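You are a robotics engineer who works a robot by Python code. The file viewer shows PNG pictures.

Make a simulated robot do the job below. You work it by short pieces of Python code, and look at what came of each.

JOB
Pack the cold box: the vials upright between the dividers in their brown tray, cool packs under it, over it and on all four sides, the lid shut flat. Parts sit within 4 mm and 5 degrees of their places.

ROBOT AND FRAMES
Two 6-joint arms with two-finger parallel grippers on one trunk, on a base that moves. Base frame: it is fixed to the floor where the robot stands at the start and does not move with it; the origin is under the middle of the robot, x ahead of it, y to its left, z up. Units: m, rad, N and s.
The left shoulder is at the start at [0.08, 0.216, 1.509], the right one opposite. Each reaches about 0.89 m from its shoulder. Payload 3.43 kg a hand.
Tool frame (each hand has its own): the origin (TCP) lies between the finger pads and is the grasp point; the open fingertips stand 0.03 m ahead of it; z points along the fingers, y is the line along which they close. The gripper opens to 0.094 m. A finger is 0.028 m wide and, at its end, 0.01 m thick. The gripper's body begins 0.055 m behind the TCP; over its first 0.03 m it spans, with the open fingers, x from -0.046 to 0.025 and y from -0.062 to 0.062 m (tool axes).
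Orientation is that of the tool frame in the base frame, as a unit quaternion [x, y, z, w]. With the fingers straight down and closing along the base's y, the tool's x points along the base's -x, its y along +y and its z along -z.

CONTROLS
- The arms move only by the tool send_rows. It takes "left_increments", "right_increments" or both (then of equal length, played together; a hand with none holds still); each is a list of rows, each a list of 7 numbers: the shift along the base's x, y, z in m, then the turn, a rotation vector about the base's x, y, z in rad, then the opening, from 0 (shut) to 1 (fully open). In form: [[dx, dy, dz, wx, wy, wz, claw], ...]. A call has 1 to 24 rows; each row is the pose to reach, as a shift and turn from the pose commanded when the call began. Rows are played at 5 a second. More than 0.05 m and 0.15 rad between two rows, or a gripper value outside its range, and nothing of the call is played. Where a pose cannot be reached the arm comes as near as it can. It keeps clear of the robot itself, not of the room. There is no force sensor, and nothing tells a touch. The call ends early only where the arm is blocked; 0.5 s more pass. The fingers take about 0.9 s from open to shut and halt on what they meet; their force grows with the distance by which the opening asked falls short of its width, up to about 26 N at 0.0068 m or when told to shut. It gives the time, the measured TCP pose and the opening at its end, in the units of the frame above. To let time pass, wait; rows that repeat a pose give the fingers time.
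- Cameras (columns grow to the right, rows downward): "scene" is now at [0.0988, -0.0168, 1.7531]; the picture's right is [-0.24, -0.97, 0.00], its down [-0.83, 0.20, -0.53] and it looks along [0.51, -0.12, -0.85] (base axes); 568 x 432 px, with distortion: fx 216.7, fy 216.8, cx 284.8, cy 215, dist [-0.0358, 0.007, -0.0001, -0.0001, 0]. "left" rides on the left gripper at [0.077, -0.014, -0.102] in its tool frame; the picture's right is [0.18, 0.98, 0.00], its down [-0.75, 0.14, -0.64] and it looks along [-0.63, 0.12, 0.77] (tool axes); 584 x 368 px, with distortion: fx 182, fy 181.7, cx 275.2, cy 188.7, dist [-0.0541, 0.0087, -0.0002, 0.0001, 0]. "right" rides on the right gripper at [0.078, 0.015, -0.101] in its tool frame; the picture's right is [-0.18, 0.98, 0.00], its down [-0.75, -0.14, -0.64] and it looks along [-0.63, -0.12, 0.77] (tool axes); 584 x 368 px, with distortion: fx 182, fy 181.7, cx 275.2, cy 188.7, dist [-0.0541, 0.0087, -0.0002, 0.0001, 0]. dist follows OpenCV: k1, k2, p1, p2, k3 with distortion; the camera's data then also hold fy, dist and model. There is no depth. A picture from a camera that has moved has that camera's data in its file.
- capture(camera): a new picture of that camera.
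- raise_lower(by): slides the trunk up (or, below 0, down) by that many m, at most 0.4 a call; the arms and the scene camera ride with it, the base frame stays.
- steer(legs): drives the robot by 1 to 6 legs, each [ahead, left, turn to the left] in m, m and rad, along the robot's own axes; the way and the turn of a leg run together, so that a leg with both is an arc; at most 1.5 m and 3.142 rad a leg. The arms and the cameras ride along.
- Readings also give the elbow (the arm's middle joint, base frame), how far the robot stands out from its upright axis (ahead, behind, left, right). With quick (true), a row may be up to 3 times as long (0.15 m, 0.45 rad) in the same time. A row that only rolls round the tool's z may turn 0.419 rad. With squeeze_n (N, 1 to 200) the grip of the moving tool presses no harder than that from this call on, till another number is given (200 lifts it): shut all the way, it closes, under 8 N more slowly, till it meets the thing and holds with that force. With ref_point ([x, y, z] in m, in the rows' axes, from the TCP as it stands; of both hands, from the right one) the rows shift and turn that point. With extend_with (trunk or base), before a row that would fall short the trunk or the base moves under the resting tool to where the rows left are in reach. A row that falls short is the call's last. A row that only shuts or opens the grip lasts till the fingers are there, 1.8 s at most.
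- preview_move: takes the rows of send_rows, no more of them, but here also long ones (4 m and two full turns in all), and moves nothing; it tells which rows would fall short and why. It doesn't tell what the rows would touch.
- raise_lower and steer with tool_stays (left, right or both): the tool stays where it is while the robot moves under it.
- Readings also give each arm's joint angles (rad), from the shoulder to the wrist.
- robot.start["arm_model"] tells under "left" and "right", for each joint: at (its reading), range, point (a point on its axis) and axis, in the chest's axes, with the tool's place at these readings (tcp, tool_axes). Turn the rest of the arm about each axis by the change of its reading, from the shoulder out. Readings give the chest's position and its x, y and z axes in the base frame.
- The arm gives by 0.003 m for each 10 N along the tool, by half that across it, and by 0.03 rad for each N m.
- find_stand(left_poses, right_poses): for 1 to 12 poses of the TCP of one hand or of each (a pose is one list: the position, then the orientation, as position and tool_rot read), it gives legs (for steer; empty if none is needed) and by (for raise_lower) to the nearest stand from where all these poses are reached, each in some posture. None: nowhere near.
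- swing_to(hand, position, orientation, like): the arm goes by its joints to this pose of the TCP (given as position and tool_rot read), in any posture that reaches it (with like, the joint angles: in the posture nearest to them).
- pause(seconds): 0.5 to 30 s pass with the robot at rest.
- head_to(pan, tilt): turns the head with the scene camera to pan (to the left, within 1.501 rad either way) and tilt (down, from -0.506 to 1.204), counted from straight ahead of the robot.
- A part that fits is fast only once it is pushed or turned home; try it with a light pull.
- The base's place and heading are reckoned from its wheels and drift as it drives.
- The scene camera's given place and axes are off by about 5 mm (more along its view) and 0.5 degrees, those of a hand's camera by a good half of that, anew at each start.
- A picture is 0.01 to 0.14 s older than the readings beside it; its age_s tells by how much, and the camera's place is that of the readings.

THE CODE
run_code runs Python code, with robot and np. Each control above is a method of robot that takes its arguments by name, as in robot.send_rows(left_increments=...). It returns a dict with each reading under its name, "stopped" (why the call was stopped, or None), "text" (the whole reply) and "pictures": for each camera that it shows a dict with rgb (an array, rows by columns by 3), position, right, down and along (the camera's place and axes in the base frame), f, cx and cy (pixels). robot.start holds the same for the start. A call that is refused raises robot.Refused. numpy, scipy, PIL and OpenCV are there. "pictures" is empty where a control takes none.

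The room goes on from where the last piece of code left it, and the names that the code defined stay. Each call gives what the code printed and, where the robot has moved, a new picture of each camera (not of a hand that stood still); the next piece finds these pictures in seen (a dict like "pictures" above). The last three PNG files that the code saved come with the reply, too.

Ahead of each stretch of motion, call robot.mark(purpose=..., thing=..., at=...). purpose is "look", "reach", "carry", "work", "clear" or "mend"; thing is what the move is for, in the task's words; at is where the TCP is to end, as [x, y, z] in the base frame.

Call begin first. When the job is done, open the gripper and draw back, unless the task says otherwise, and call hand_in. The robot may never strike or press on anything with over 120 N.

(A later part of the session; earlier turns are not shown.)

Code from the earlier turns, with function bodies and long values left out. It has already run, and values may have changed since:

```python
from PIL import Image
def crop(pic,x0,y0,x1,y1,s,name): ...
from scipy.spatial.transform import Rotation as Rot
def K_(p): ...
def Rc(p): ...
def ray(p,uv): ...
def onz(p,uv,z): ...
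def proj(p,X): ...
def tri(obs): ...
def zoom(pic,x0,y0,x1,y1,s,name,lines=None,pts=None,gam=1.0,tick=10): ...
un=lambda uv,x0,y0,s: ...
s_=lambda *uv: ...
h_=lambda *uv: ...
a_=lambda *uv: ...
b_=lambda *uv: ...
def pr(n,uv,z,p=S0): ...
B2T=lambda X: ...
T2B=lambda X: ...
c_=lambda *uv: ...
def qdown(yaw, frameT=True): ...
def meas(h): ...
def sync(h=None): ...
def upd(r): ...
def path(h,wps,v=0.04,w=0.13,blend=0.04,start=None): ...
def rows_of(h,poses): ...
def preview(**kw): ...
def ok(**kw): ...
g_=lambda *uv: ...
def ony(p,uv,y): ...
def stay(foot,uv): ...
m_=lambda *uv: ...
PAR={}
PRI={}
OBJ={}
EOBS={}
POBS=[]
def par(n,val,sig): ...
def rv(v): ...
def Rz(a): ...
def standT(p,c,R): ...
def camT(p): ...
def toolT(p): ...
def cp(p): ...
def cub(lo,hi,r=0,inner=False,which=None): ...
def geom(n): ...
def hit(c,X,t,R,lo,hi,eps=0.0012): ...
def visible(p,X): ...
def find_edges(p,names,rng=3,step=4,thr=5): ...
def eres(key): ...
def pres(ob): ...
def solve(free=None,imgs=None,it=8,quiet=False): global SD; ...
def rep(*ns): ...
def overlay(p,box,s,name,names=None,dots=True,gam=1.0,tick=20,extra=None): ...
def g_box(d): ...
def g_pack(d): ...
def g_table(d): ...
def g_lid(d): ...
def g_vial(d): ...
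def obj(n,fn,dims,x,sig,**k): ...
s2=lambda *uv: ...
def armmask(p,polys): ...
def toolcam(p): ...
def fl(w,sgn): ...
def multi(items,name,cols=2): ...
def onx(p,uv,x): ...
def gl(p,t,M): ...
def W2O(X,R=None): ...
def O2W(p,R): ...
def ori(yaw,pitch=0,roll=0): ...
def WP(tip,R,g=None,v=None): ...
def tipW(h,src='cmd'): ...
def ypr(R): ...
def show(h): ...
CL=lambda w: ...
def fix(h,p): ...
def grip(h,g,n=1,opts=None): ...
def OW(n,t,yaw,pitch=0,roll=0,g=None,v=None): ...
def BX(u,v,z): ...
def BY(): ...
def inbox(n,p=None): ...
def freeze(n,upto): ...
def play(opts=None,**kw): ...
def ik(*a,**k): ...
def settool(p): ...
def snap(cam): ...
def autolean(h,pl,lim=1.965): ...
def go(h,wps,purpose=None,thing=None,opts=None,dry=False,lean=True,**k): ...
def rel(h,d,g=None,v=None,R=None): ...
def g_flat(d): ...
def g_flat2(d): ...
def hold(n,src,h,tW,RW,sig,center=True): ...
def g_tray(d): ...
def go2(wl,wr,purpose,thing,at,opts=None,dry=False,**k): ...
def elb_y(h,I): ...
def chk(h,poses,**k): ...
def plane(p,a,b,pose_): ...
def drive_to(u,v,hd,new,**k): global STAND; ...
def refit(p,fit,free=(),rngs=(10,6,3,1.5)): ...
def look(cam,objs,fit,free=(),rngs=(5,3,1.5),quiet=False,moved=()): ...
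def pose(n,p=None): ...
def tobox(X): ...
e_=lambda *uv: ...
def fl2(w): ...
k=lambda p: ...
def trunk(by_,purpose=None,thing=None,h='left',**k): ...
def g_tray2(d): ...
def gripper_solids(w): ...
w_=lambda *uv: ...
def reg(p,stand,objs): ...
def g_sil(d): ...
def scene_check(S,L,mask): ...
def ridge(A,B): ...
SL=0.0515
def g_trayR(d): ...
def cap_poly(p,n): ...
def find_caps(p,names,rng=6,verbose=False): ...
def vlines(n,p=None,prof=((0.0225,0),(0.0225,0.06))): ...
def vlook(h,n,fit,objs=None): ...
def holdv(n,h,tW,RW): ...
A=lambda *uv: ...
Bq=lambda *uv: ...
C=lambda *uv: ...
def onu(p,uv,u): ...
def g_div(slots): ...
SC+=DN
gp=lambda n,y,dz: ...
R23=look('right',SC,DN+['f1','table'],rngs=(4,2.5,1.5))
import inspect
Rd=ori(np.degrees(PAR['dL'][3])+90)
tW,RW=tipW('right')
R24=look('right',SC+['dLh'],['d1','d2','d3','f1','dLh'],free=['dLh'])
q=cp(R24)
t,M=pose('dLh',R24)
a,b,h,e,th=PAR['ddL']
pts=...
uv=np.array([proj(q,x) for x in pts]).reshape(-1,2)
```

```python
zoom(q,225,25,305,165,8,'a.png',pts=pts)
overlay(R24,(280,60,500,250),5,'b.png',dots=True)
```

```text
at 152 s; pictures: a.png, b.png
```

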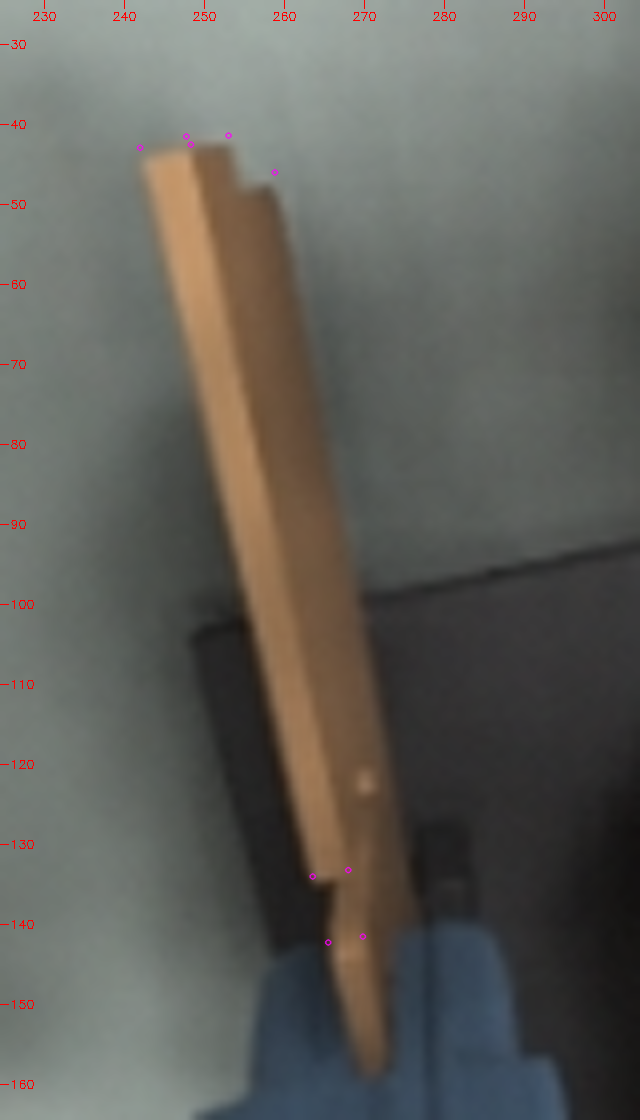

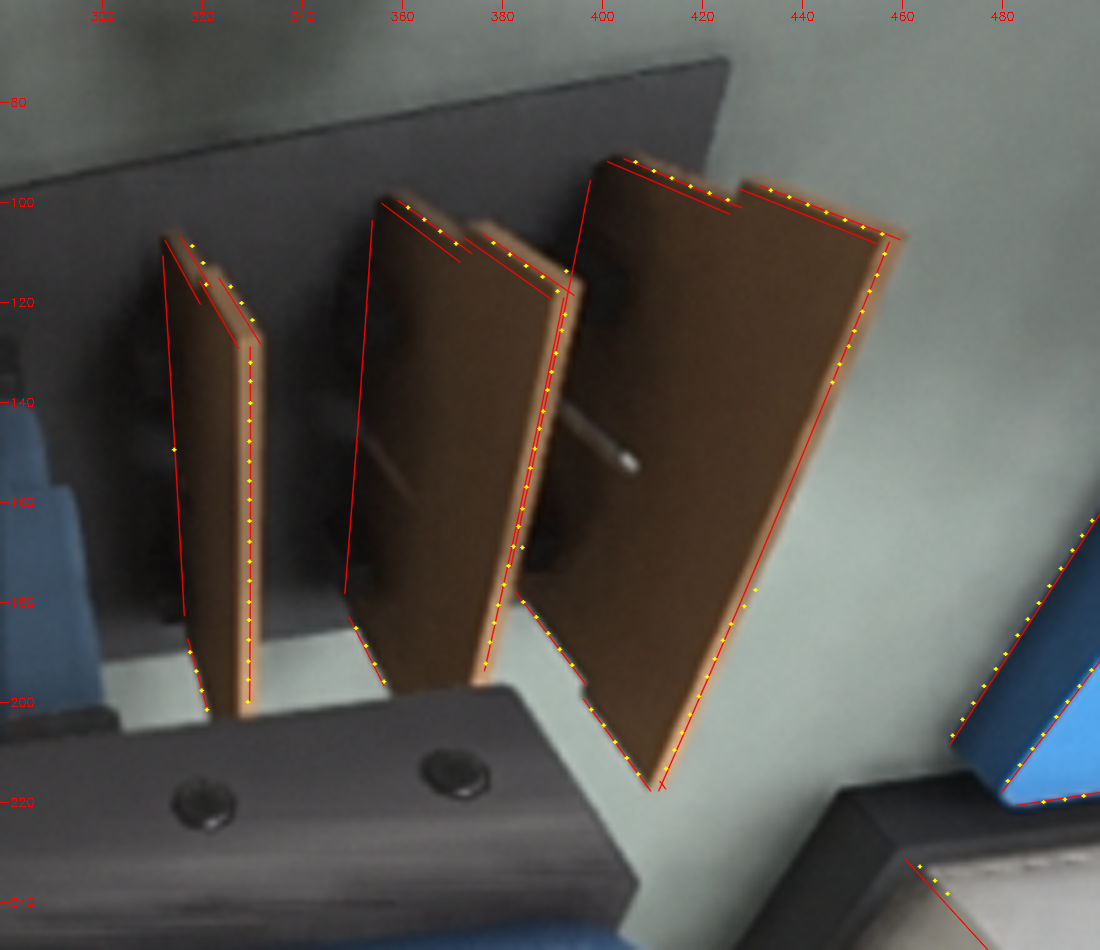

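```python
PAR['dLh'][0]=-0.0267; PRI['dLh'][0][0]=-0.0267; PRI['dLh'][1][0]=0.0005
PAR['im%d'%R24['id']][:]=PAR['im%d'%R23['id']]
tb=PAR['trB']; ty=np.degrees(tb[3])
def TX(u,v,z): return np.r_[PAR['trB'][:2],0]+Rz(PAR['trB'][3])@np.array([u,v,z])
trunk(0.08,'carry','long divider',h='right')
w=[OW('dLh',(0.93,-0.13,0.93),ty),OW('dLh',(0.80,0.0,0.962),ty),OW('dLh',TX(0.02,-0.015,0.957),ty),OW('dLh',TX(0,0,0.945),ty,v=0.025),OW('dLh',TX(0,0,0.908),ty,v=0.025)]
pl=go('right',w,dry=True)
for p_,R_,g_ in pl:
    c,M=O2W(p_,R_); x=PAR['dLh']; print(np.round(c+M@x[:3],3),ypr(M))
```

```text
trunk 0.0808 None t 153.8
left tip [0.6974 0.5047 1.0399] ypr [ 27.04 -17.65  -0.13] w 0.021 | err mm,mrad [ 2.9  1.6  3.2 -1.5 -1.3  3.4] | q [0.243, 0.023, 0.0, 2.251, -0.002, -1.967, 0.014] chest 1.4495 t 153.8
right tip [ 1.0021 -0.2027  0.8863] ypr [89.16 -0.32  0.05] w 0.0018 | err mm,mrad [ 1.   2.9 -0.4  5.6  0.9 -3.1] | q [0.422, 0.684, 0.0, 0.782, 0.003, -1.466, -1.766] chest 1.4495 t 153.8
lean deg [ 0.   0.3  2.3  4.4  6.4  8.4 10.4 12.4 13.1 13.1 12.8 12.6 12.4 11.5  9.5  7.4  3.4]
chk right n 17 reach 0.048 bend 1.965 roll 0.72 1.76 elbow z 1.085 elbow y 0.215
PREVIEW every row is in reach
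[ 0.989 -0.17   0.854] [89.33 -0.02  0.01]
[ 0.967 -0.155  0.882] [89.33  0.01 -0.32]
[ 0.948 -0.141  0.91 ] [89.33  0.27 -2.3 ]
[ 0.927 -0.122  0.931] [89.32  0.42 -4.29]
[ 0.904 -0.095  0.939] [89.32  0.34 -6.31]
[ 0.879 -0.068  0.946] [89.34 -0.01 -8.33]
[ 0.855 -0.04   0.954] [ 89.4   -0.68 -10.32]
[ 0.831 -0.012  0.961] [ 89.53  -1.72 -12.24]
[0.804 0.017 0.965] [ 89.67  -2.91 -12.73]
[0.776 0.046 0.965] [ 89.8   -4.14 -12.4 ]
[0.748 0.075 0.964] [ 89.9   -5.38 -11.69]
[0.719 0.104 0.964] [ 89.97  -6.62 -10.78]
[0.69  0.133 0.963] [90.01 -7.8  -9.69]
[0.664 0.156 0.959] [89.93 -8.19 -8.12]
[0.648 0.165 0.945] [89.73 -7.17 -6.26]
[0.644 0.165 0.921] [89.58 -5.72 -4.87]
[0.641 0.161 0.909] [89.39 -2.7  -2.22]
at 154 s; pictures: scene, right, left
```

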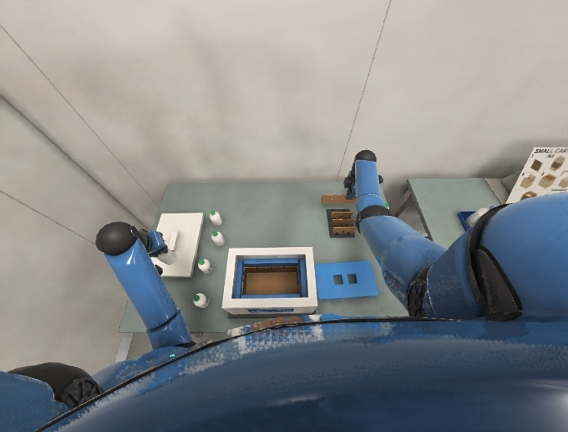

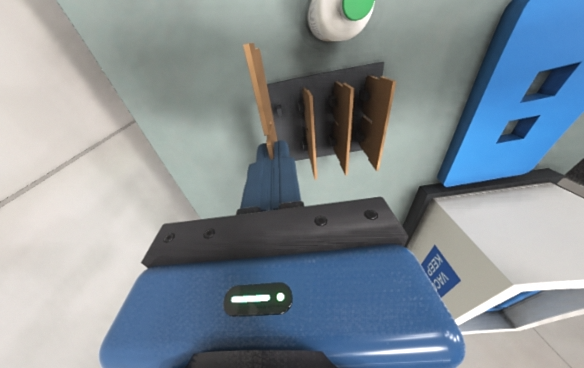

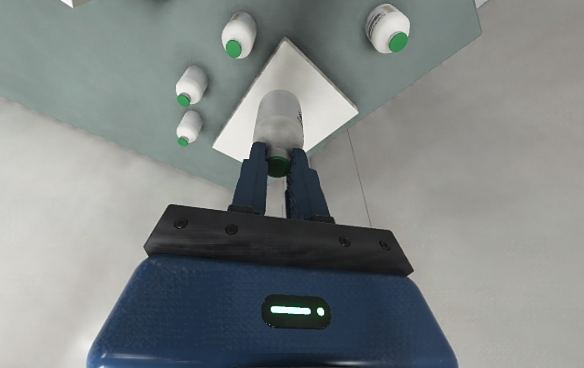

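```python
w[-1]=OW('dLh',TX(0,0,0.903),ty,v=0.025)
go('right',w,'carry','long divider')
R25=look('right',SC+['dLh'],['box','trB','lF','lN','sR','dLh'],free=['dLh'],rngs=(8,5,3,1.5))
rep('dLh')
def intray(n,p):
    t,M=pose(n,p); b=PAR['trB']; x=Rz(-b[3])@(t-np.r_[b[:2],0]); a=np.degrees(Rot.from_matrix(Rz(-b[3])@M).as_euler('ZYX')); print(n,'in tray',np.round(x,4),'ypr',np.round(a,2)); return x,a
intray('dLh',R25)
overlay(R25,(130,0,450,270),4,'a.png',dots=False)
```

```text
lean deg [ 0.   0.5  2.5  4.5  6.5  8.5 10.5 12.4 13.3 13.1 12.8 12.6 12.4 11.2  9.2  7.2  2.5]
chk right n 17 reach 0.049 bend 1.965 roll 0.72 1.76 elbow z 1.085 elbow y 0.215
PREVIEW every row is in reach
right tip [0.6399 0.1347 0.9545] ypr [89.09 -2.37 -1.41] w 0.0018 | err mm,mrad [ 2.4  3.2  1.7  6.4  3.5 -4.6] | q [-0.634, -0.157, 0.0, 2.175, 0.009, -1.969, -0.703] chest 1.4491 t 157.7
fit n 471 median abs 0.113
dLh [-0.0267 -0.0004  0.0799 -0.0027 -0.0006  0.0058] sd mm [ 0.5  0.3  1.9  3.2  3.3 18.4]
dLh in tray [0.0023 0.0095 0.9042] ypr [-0.06 -1.11  2.17]
at 158 s; pictures: scene, right, a.png
```

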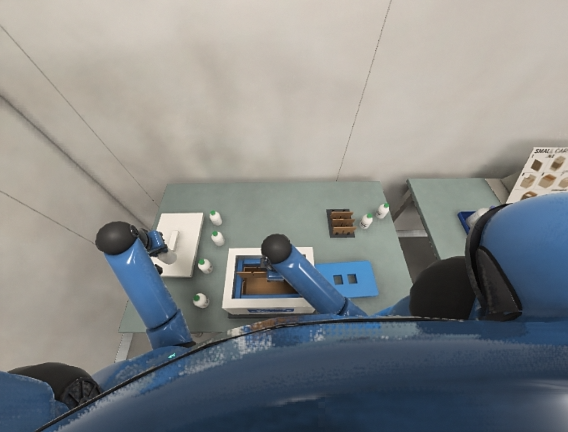

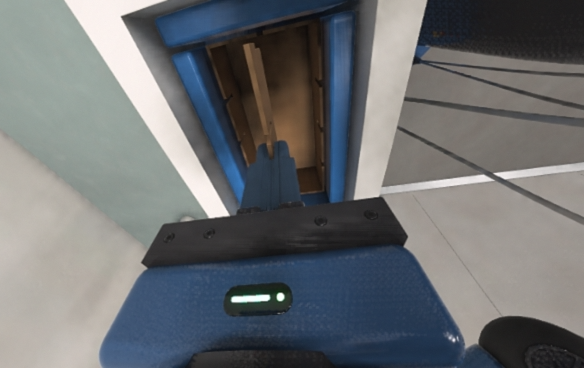

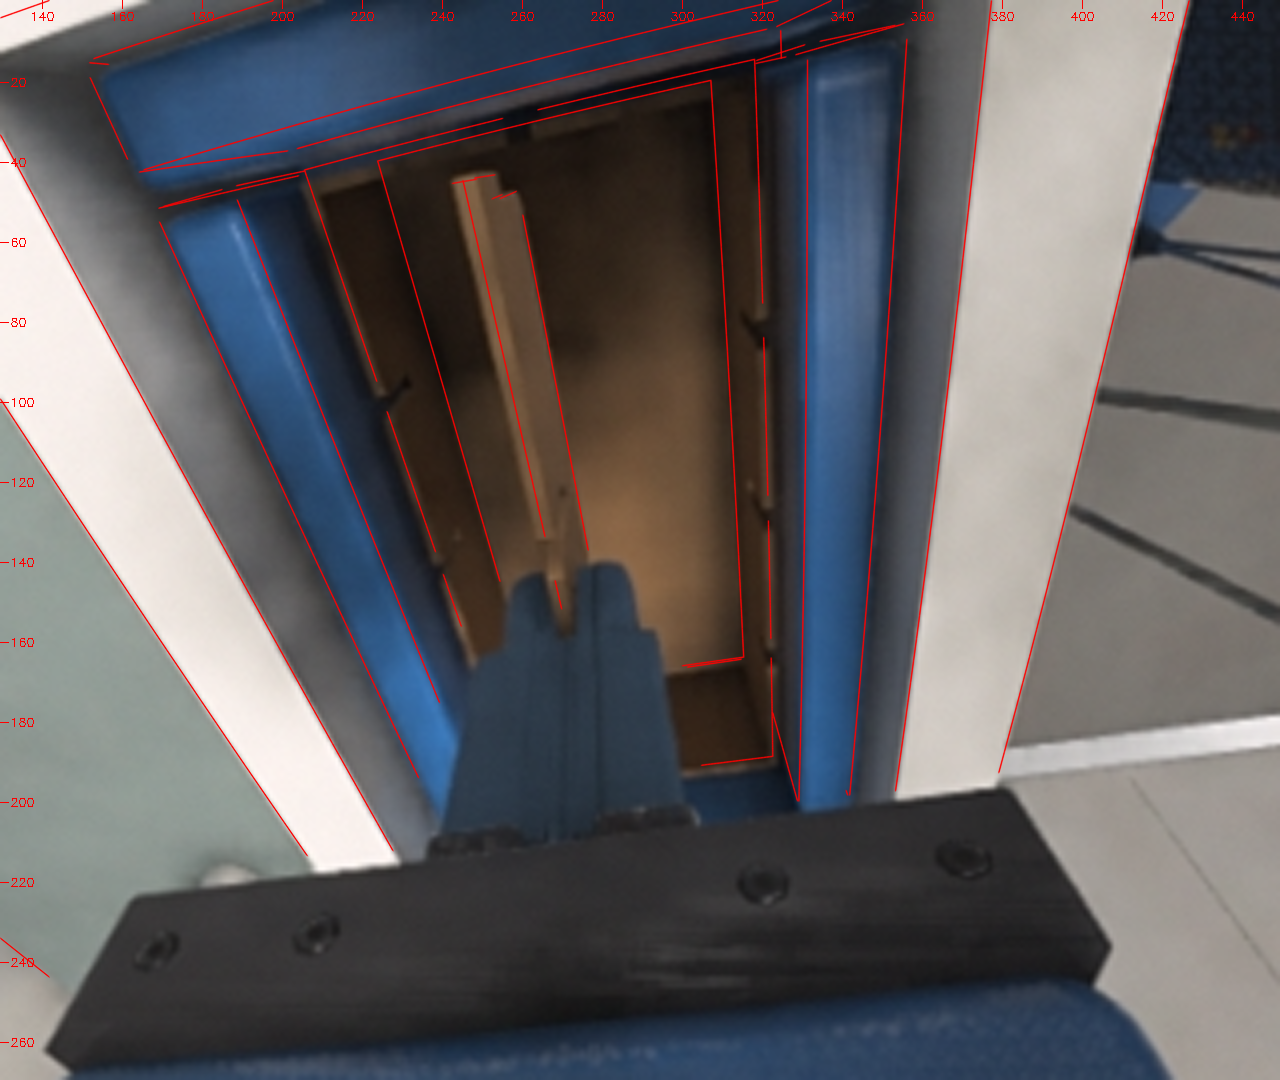

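```python
overlay(R25,(190,0,350,110),8,'a.png',dots=True,gam=0.6)
overlay(R25,(220,100,360,210),8,'b.png',dots=True,gam=0.6)
print(PAR['im%d'%R25['id']]); print(type(EOBS), type(POBS), (list(POBS)[:2] if len(POBS) else None))
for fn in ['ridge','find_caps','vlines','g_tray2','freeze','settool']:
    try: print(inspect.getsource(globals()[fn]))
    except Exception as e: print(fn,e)
```

```text
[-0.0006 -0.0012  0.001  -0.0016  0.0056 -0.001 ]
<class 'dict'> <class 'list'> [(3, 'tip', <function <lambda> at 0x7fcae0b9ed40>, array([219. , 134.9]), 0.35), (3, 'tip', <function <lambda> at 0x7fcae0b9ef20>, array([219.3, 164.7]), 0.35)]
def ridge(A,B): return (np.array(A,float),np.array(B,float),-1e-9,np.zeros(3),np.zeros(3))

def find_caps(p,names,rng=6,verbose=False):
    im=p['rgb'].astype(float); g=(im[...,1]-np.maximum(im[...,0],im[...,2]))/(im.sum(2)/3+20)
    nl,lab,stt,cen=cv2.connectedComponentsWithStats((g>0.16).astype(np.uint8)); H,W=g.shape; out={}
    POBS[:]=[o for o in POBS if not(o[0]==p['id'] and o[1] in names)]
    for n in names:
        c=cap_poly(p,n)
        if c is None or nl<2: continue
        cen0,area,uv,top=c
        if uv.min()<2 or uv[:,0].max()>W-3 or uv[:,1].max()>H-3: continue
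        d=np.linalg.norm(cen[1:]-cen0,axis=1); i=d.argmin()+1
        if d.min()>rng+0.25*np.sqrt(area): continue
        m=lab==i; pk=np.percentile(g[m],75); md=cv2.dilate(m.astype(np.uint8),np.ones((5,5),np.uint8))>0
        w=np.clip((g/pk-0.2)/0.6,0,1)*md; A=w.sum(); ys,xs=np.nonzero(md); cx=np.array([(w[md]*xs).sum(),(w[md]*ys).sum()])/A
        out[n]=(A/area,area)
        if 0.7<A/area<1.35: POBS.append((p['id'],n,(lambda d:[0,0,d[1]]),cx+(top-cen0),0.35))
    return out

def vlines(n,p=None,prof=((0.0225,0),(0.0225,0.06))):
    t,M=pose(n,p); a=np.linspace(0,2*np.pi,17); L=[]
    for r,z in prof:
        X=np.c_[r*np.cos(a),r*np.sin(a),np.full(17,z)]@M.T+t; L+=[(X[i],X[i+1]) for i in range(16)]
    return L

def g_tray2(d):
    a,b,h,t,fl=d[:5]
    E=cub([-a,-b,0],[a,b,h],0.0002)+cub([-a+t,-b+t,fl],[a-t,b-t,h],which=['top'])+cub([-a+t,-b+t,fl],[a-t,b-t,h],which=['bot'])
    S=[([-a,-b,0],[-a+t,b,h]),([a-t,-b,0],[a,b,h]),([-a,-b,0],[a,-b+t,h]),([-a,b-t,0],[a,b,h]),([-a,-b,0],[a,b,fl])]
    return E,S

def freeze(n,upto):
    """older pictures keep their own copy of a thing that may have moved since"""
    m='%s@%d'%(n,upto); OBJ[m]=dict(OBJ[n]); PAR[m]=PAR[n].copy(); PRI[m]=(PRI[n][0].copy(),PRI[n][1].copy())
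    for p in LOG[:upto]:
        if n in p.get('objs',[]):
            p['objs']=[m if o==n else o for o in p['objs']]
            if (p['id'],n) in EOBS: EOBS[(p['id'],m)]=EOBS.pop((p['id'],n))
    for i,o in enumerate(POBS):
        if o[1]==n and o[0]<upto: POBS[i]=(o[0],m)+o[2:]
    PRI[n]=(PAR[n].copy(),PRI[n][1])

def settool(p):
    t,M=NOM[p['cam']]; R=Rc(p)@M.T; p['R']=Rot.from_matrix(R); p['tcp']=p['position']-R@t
at 158 s; pictures: a.png, b.png
```

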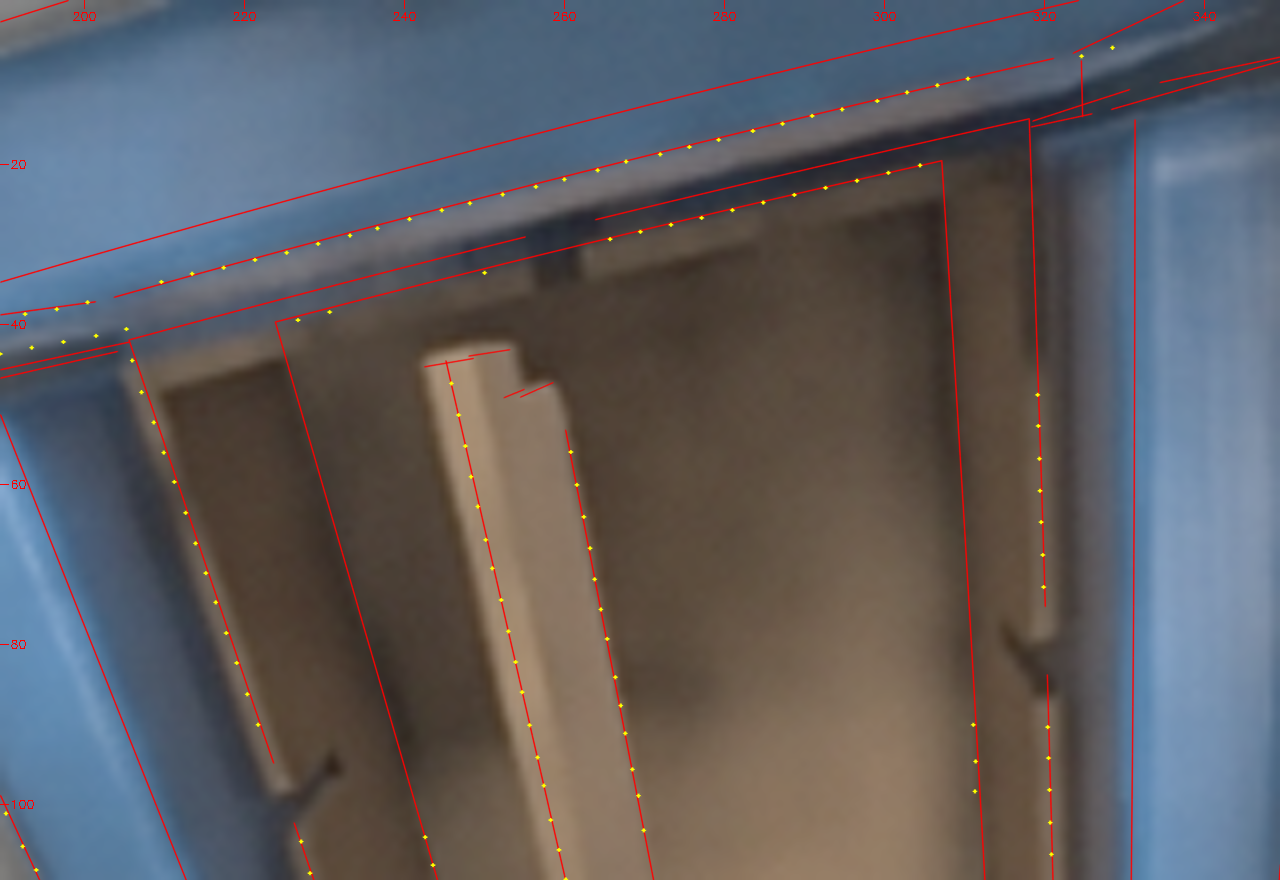

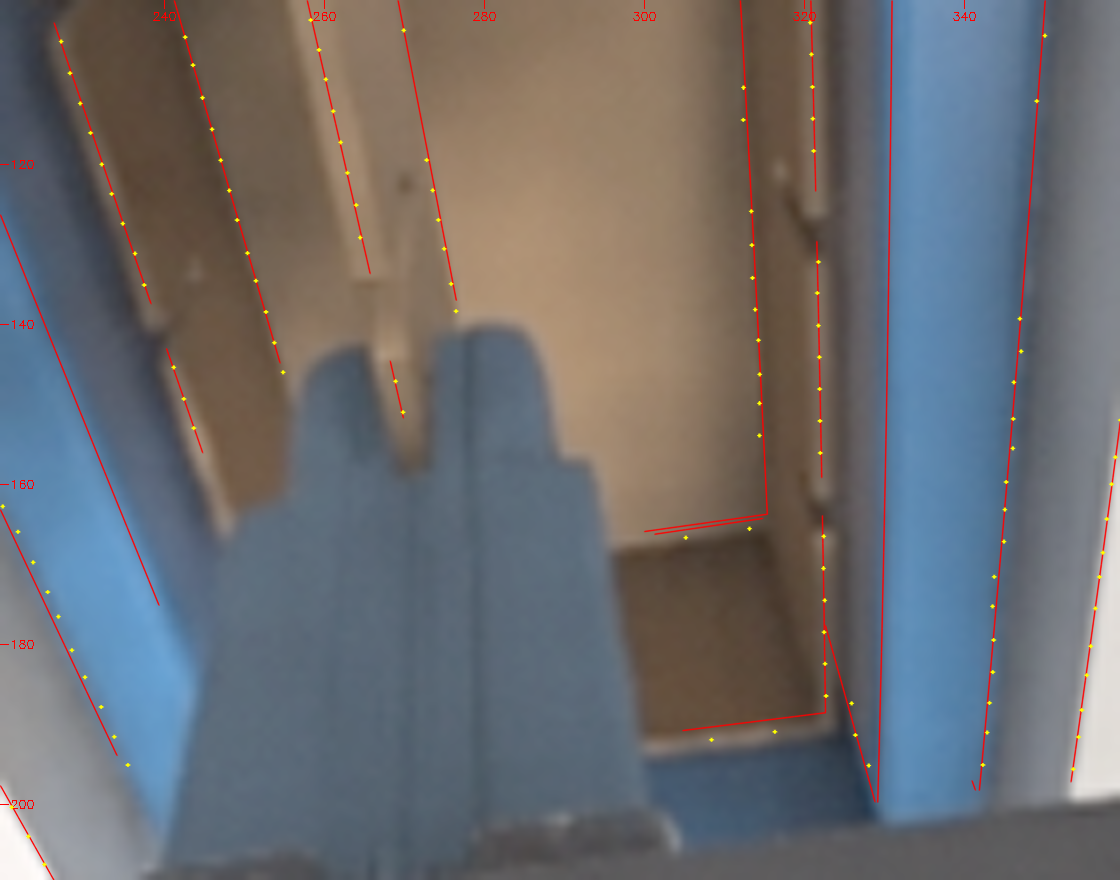

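```python
am=0.0532-0.0015; bm=0.1047-0.0015; hT=0.0701
def tpts(p,L,sig=0.4,n='trB'):
    POBS[:]=[o for o in POBS if not(o[0]==p['id'] and o[1]==n)]
    for X,uv in L: POBS.append((p['id'],n,(lambda d,X=X:list(X)),np.array(uv,float),sig))
def clr(p,names=None):
    for k in [k for k in EOBS if k[0]==p['id'] and (names is None or k[1] in names)]: EOBS.pop(k)
tpts(R25,[((0,-bm,hT),(259.2,33.2)),((-am,-SL,hT),(320.3,83.0)),((-am,0,hT),(321.3,128.7)),((-am,SL,hT),(322.3,163.5)),((am,-SL,hT),(225.3,101.0)),((am,0,hT),(239.2,141.3))],sig=0.15)
clr(R25,['sR','trB','lF','lN'])
solve(free=['im%d'%R25['id']],imgs=[R25['id']])
refit(R25,['box','trB'],rngs=(2,1.5,1.5))
print(PAR['im%d'%R25['id']]); intray('dLh',R25)
overlay(R25,(130,0,450,270),4,'a.png',dots=True,gam=0.6)
```

```text
fit n 273 median abs 0.169
fit n 397 median abs 0.116
fit n 398 median abs 0.117
[-0.0013 -0.0028 -0.0009  0.0028  0.0058  0.0011]
dLh in tray [0.0023 0.0062 0.904 ] ypr [-0.14 -0.97  1.94]
at 158 s; pictures: a.png
```

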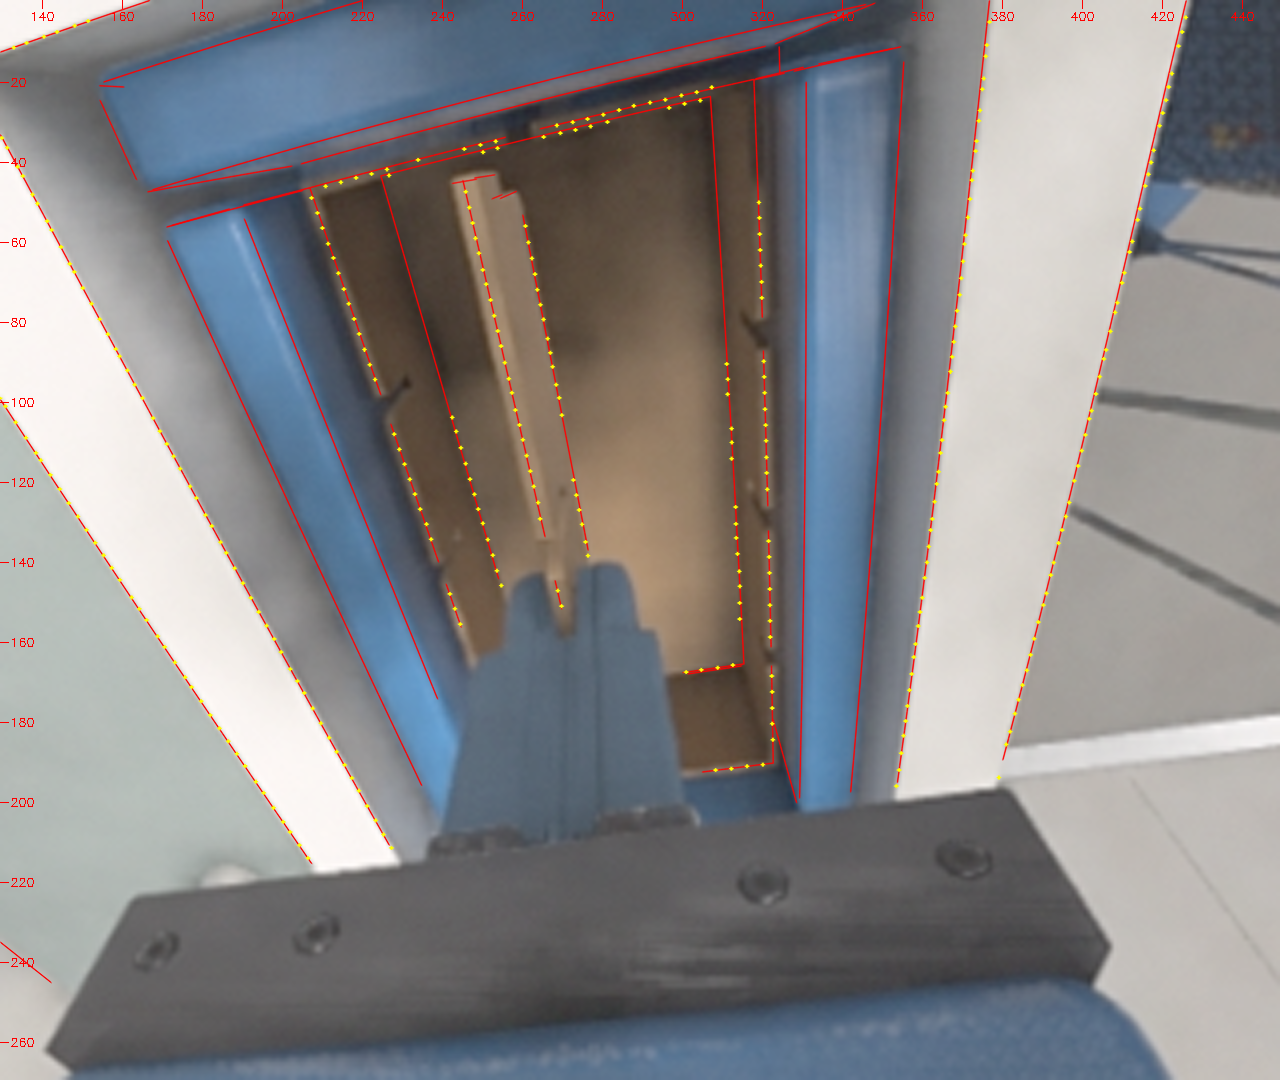

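```python
fix('right',R25)
PAR['dLh'][4]=0.0; PRI['dLh'][0][:]=PAR['dLh']
go('right',[OW('dLh',TX(0,0,0.895),ty,v=0.012),OW('dLh',TX(0,0,0.876),ty,v=0.012)],'carry','long divider')
R26=look('right',SC+['dLh'],['box','trB','dLh'],free=['dLh'],rngs=(3,2,1.5))
rep('dLh');intray('dLh',R26);print(PAR['im%d'%R26['id']])
overlay(R26,(130,0,450,270),4,'a.png',dots=True,gam=0.6)
```

```text
fix right [0.6 3.3 0. ] [-0.18 -0.26  0.62]
lean deg [0.9 0.  0.  0. ]
chk right n 4 reach 0.277 bend 1.963 roll 0.71 0.72 elbow z 1.085 elbow y 0.227
PREVIEW every row is in reach
right tip [0.6389 0.1312 0.9256] ypr [89.41 -0.08 -0.48] w 0.0018 | err mm,mrad [ 2.3  0.9 -0.2 -4.5 -8.3  2.1] | q [-0.635, -0.166, 0.0, 2.084, -0.005, -1.911, -0.714] chest 1.4491 t 158.9
fit n 389 median abs 0.146
dLh [-0.0267 -0.0005  0.0799 -0.0032  0.0017  0.0081] sd mm [ 0.5  0.3  1.9  3.2  3.3 18.5]
dLh in tray [ 0.0009 -0.0008  0.8727] ypr [ 0.29 -0.34 -0.42]
[-0.0013 -0.0013  0.0002  0.0022  0.0052 -0.0009]
at 159 s; pictures: scene, right, a.png
```

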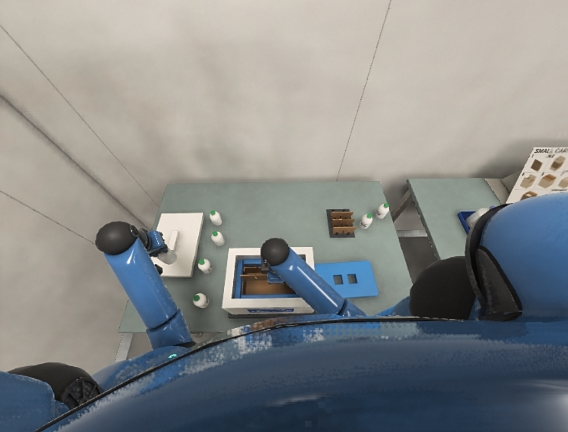

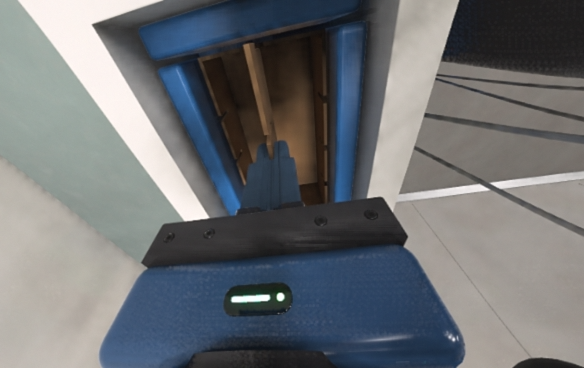

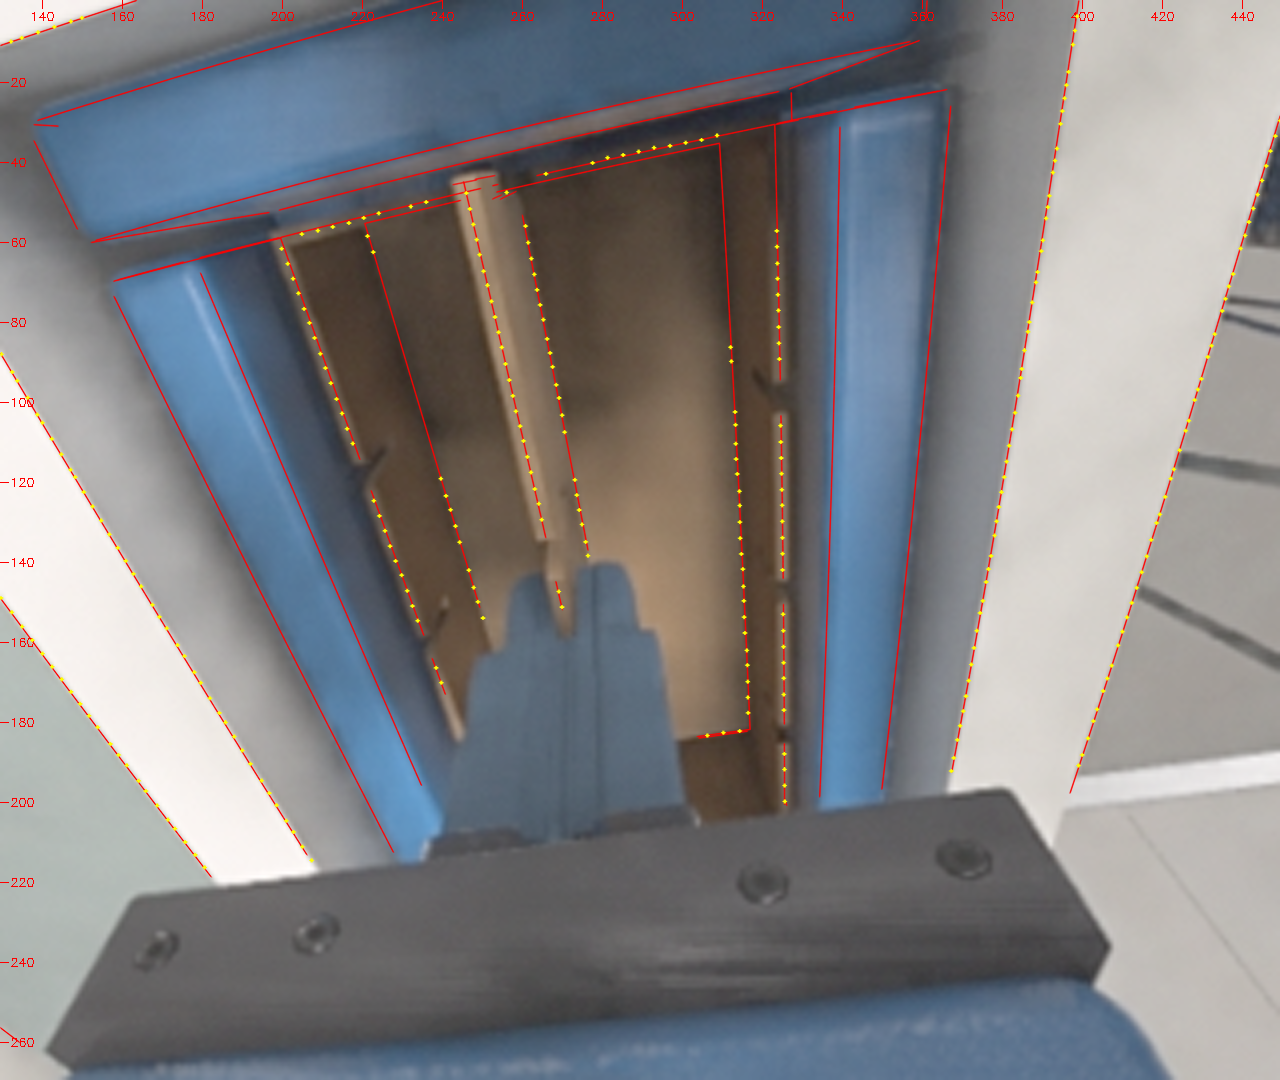

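```python
fix('right',R26)
PAR['dLh'][4:6]=0; PRI['dLh'][0][:]=PAR['dLh']; PRI['dLh'][1][:]=[.0004,.0004,.001,.003,.004,.006]
go('right',[OW('dLh',TX(0,0,0.849),ty,v=0.008)],'carry','long divider')
R27=look('right',SC+['dLh'],['box','trB','dLh'],free=['dLh'],rngs=(3,2,1.5))
rep('dLh');intray('dLh',R27);print(PAR['im%d'%R27['id']])
overlay(R27,(130,0,450,270),4,'a.png',dots=True,gam=0.6)
```

```text
fix right [ 0.8 -0.6 -3.2] [ 0.26  0.28 -0.24]
chk right n 4 reach 0.257 bend 1.896 roll 0.71 0.72 elbow z 1.086 elbow y 0.231
PREVIEW every row is in reach
right tip [0.6361 0.1305 0.9024] ypr [89.41 -0.08 -0.48] w 0.0018 | err mm,mrad [-0.5 -0.1  3.5  1.3 -8.4  2.6] | q [-0.641, -0.18, 0.0, 2.025, -0.005, -1.838, -0.709] chest 1.4491 t 160.0
fit n 371 median abs 0.19
dLh [-0.0267 -0.0006  0.08   -0.0028  0.0021 -0.0003] sd mm [0.4 0.2 1.  2.3 2.8 5.9]
dLh in tray [-0.0003 -0.0006  0.8498] ypr [ 0.32 -0.41  0.09]
[-0.0017 -0.0018 -0.0002  0.0009  0.0055 -0.0014]
at 160 s; pictures: scene, right, a.png
```

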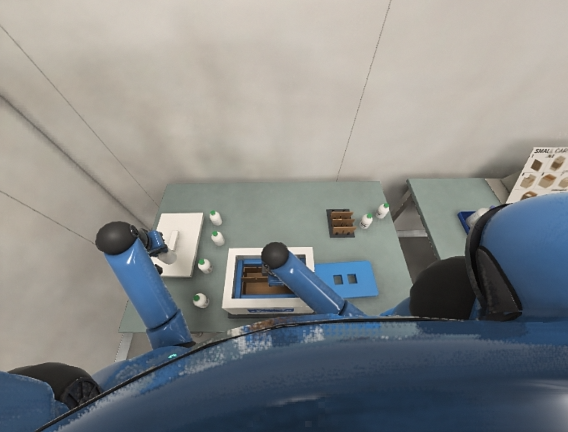

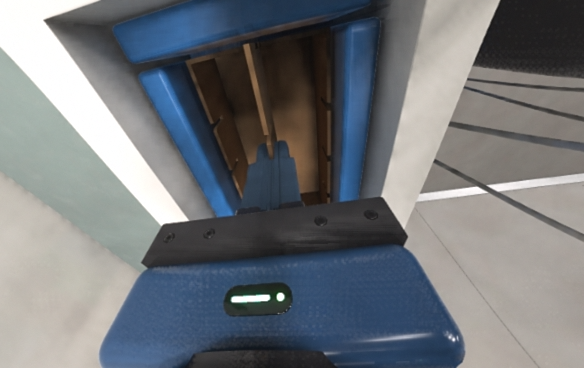

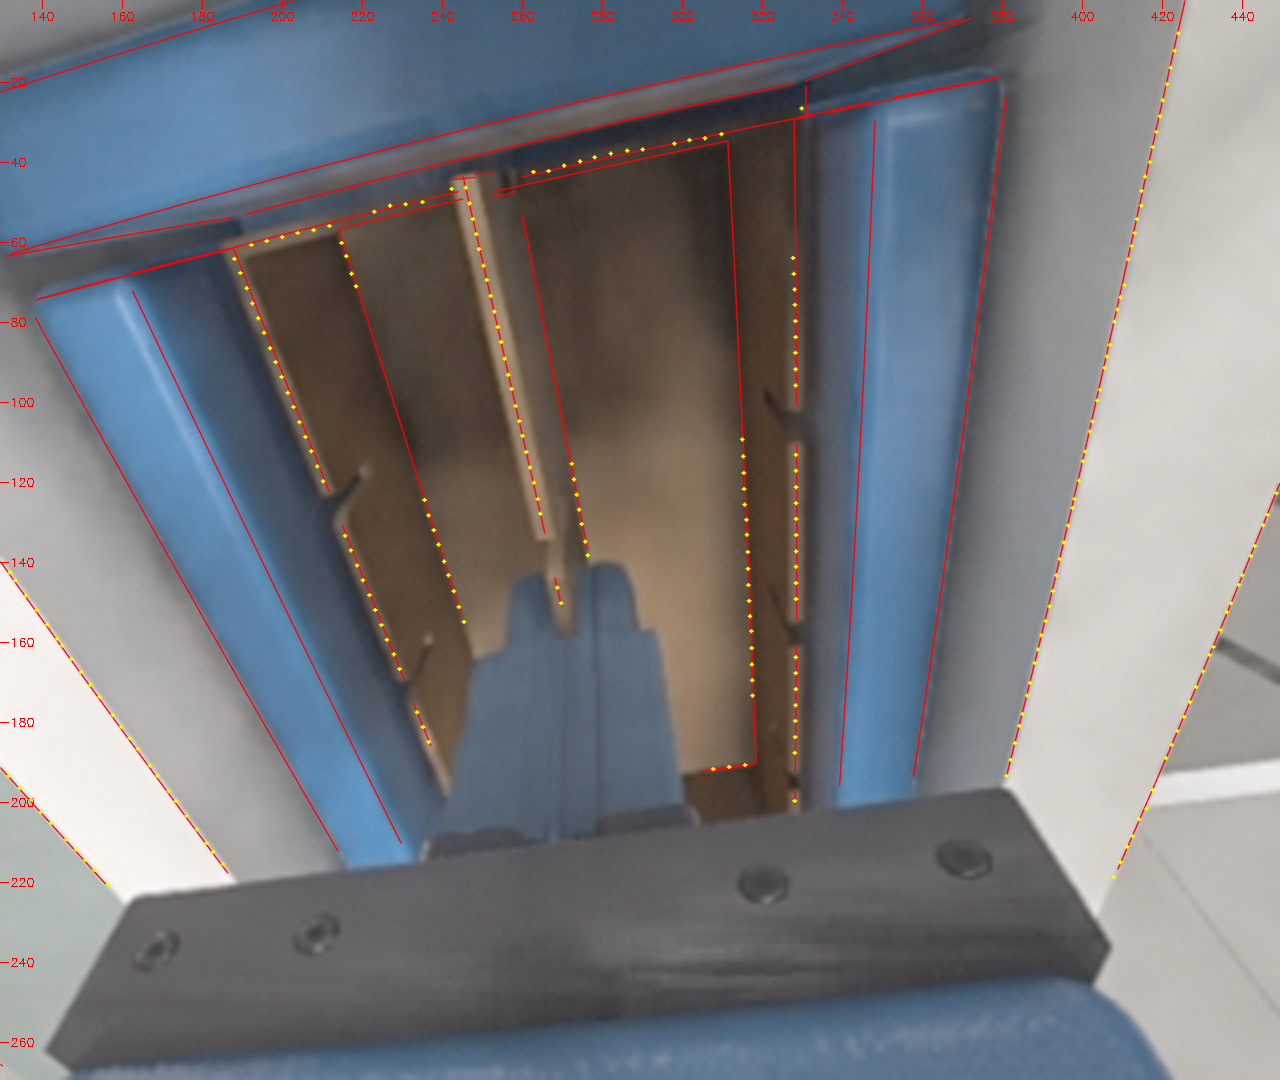

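```python
fix('right',R27)
go('right',[OW('dLh',TX(0,0,0.838),ty,v=0.008),OW('dLh',TX(0,0,0.821),ty,v=0.008)],'work','long divider')
R28=look('right',SC+['dLh'],['box','trB','dLh'],free=['dLh'],rngs=(3,2,1.5))
rep('dLh');intray('dLh',R28);print(PAR['im%d'%R28['id']])
overlay(R28,(130,0,450,270),4,'a.png',dots=True,gam=0.6)
zoom(R28,215,20,305,165,7,'b.png',gam=0.5)
```

```text
fix right [-0.5 -0.7  0.8] [ 0.34 -0.07 -0.28]
chk right n 5 reach 0.235 bend 1.824 roll 0.71 0.72 elbow z 1.086 elbow y 0.233
PREVIEW every row is in reach
right tip [0.6373 0.1318 0.8739] ypr [88.9  -0.09 -0.07] w 0.0018 | err mm,mrad [ 0.7  1.2  2.9  1.9 -3.3 -6.6] | q [-0.632, -0.182, 0.0, 1.939, 0.002, -1.758, -0.707] chest 1.4496 t 161.3
fit n 369 median abs 0.346
dLh [-0.0267 -0.0006  0.08   -0.0019  0.0019 -0.0008] sd mm [0.4 0.2 1.  2.3 2.8 5.9]
dLh in tray [ 0.0003 -0.0001  0.8223] ypr [-0.02 -0.07 -0.06]
[-0.0004 -0.0014  0.0005  0.0008  0.0051 -0.0068]
at 161 s; pictures: scene, right, a.png, b.png
```

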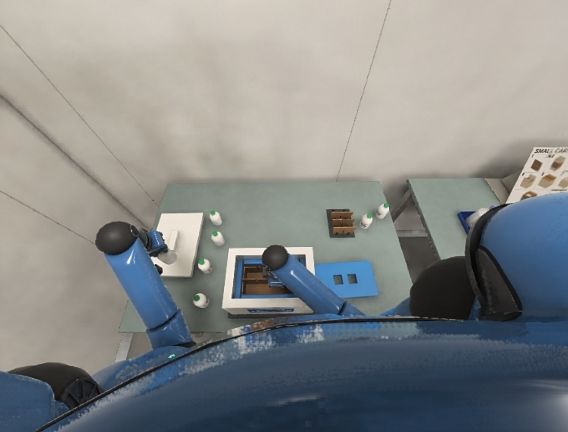

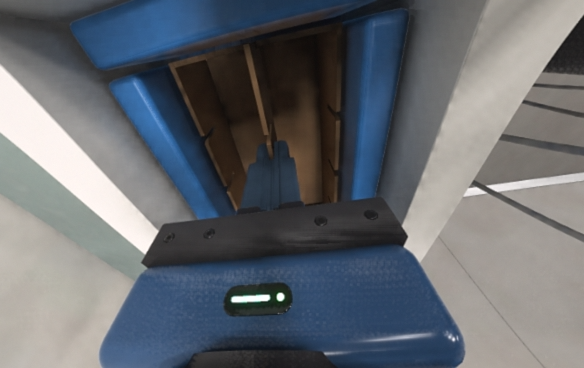

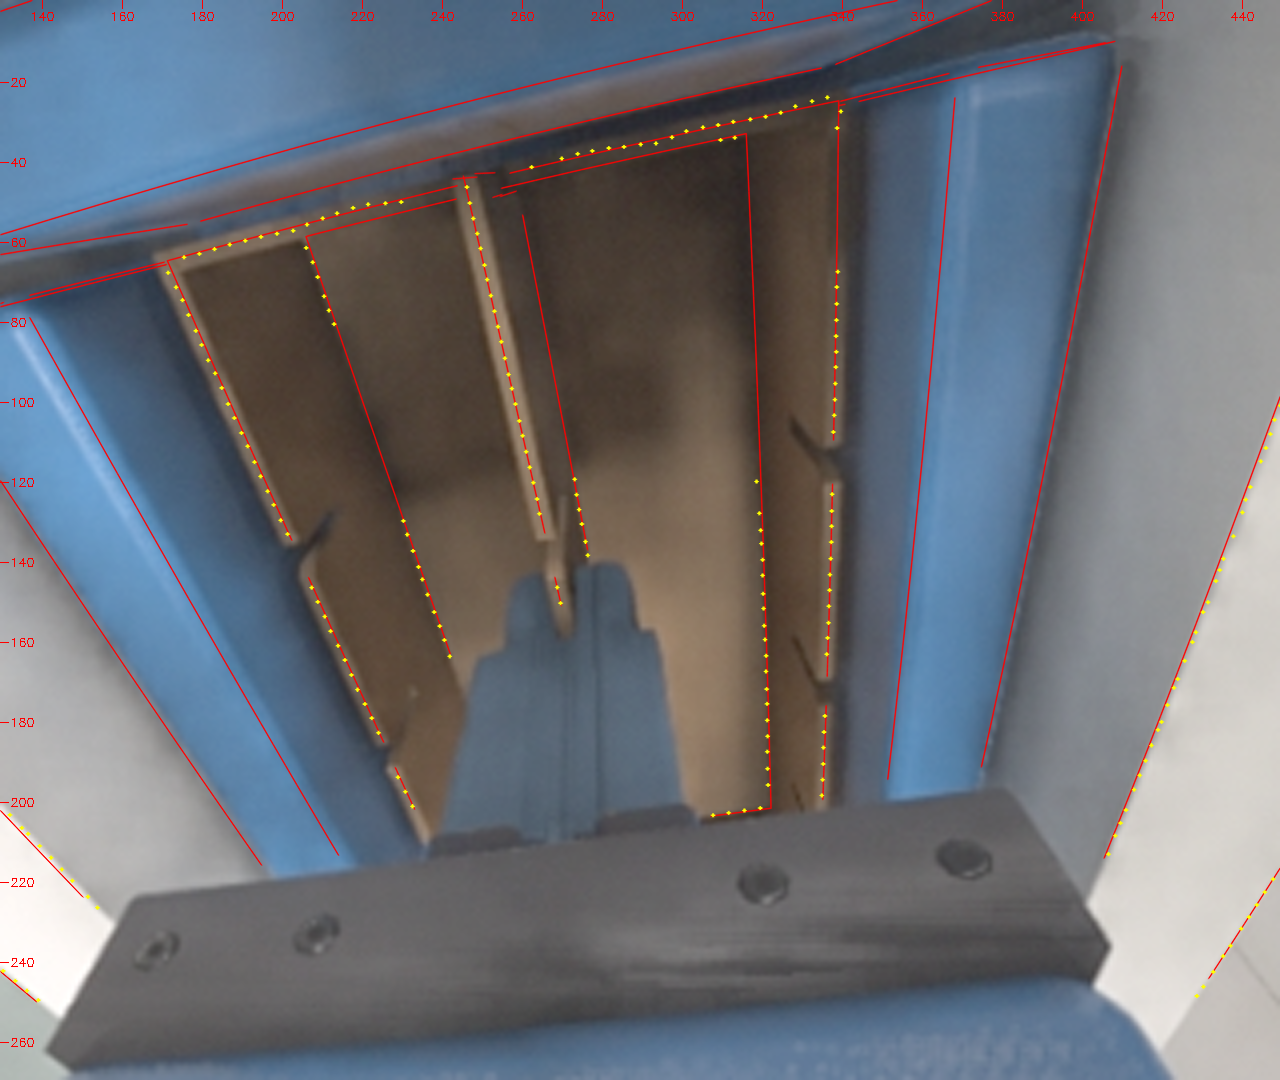

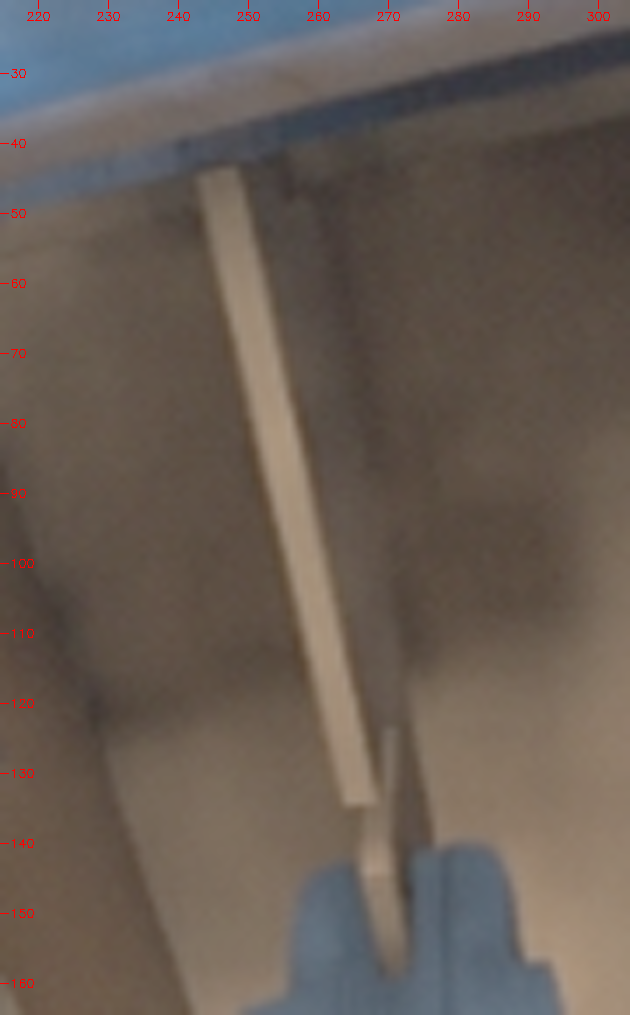

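```python
go('right',[rel('right',(0,0,-0.0220),v=0.008)],'work','long divider')
R29=look('right',SC+['dLh'],['box','trB','dLh'],free=['dLh'],rngs=(3,2,1.5))
rep('dLh');intray('dLh',R29);print(PAR['im%d'%R29['id']])
overlay(R29,(130,0,450,270),4,'a.png',dots=True,gam=0.6)
zoom(R29,215,20,305,165,7,'b.png',gam=0.5)
```

```text
chk right n 4 reach 0.218 bend 1.736 roll 0.71 0.71 elbow z 1.087 elbow y 0.233
PREVIEW every row is in reach
right tip [0.6379 0.1305 0.8538] ypr [88.9  -0.21 -0.29] w 0.0018 | err mm,mrad [ 1.3 -0.   4.8  4.  -7.3 -6.6] | q [-0.634, -0.187, 0.0, 1.881, -0.002, -1.689, -0.705] chest 1.45 t 162.5
fit n 344 median abs 0.478
dLh [-0.0267 -0.0006  0.08   -0.0022  0.0017 -0.0007] sd mm [0.4 0.2 1.  2.3 2.9 5.9]
dLh in tray [ 0.     -0.0017  0.8024] ypr [ 0.13 -0.44 -0.18]
[-0.0014 -0.0015 -0.0004  0.0069  0.0054 -0.0078]
at 162 s; pictures: scene, right, a.png, b.png
```

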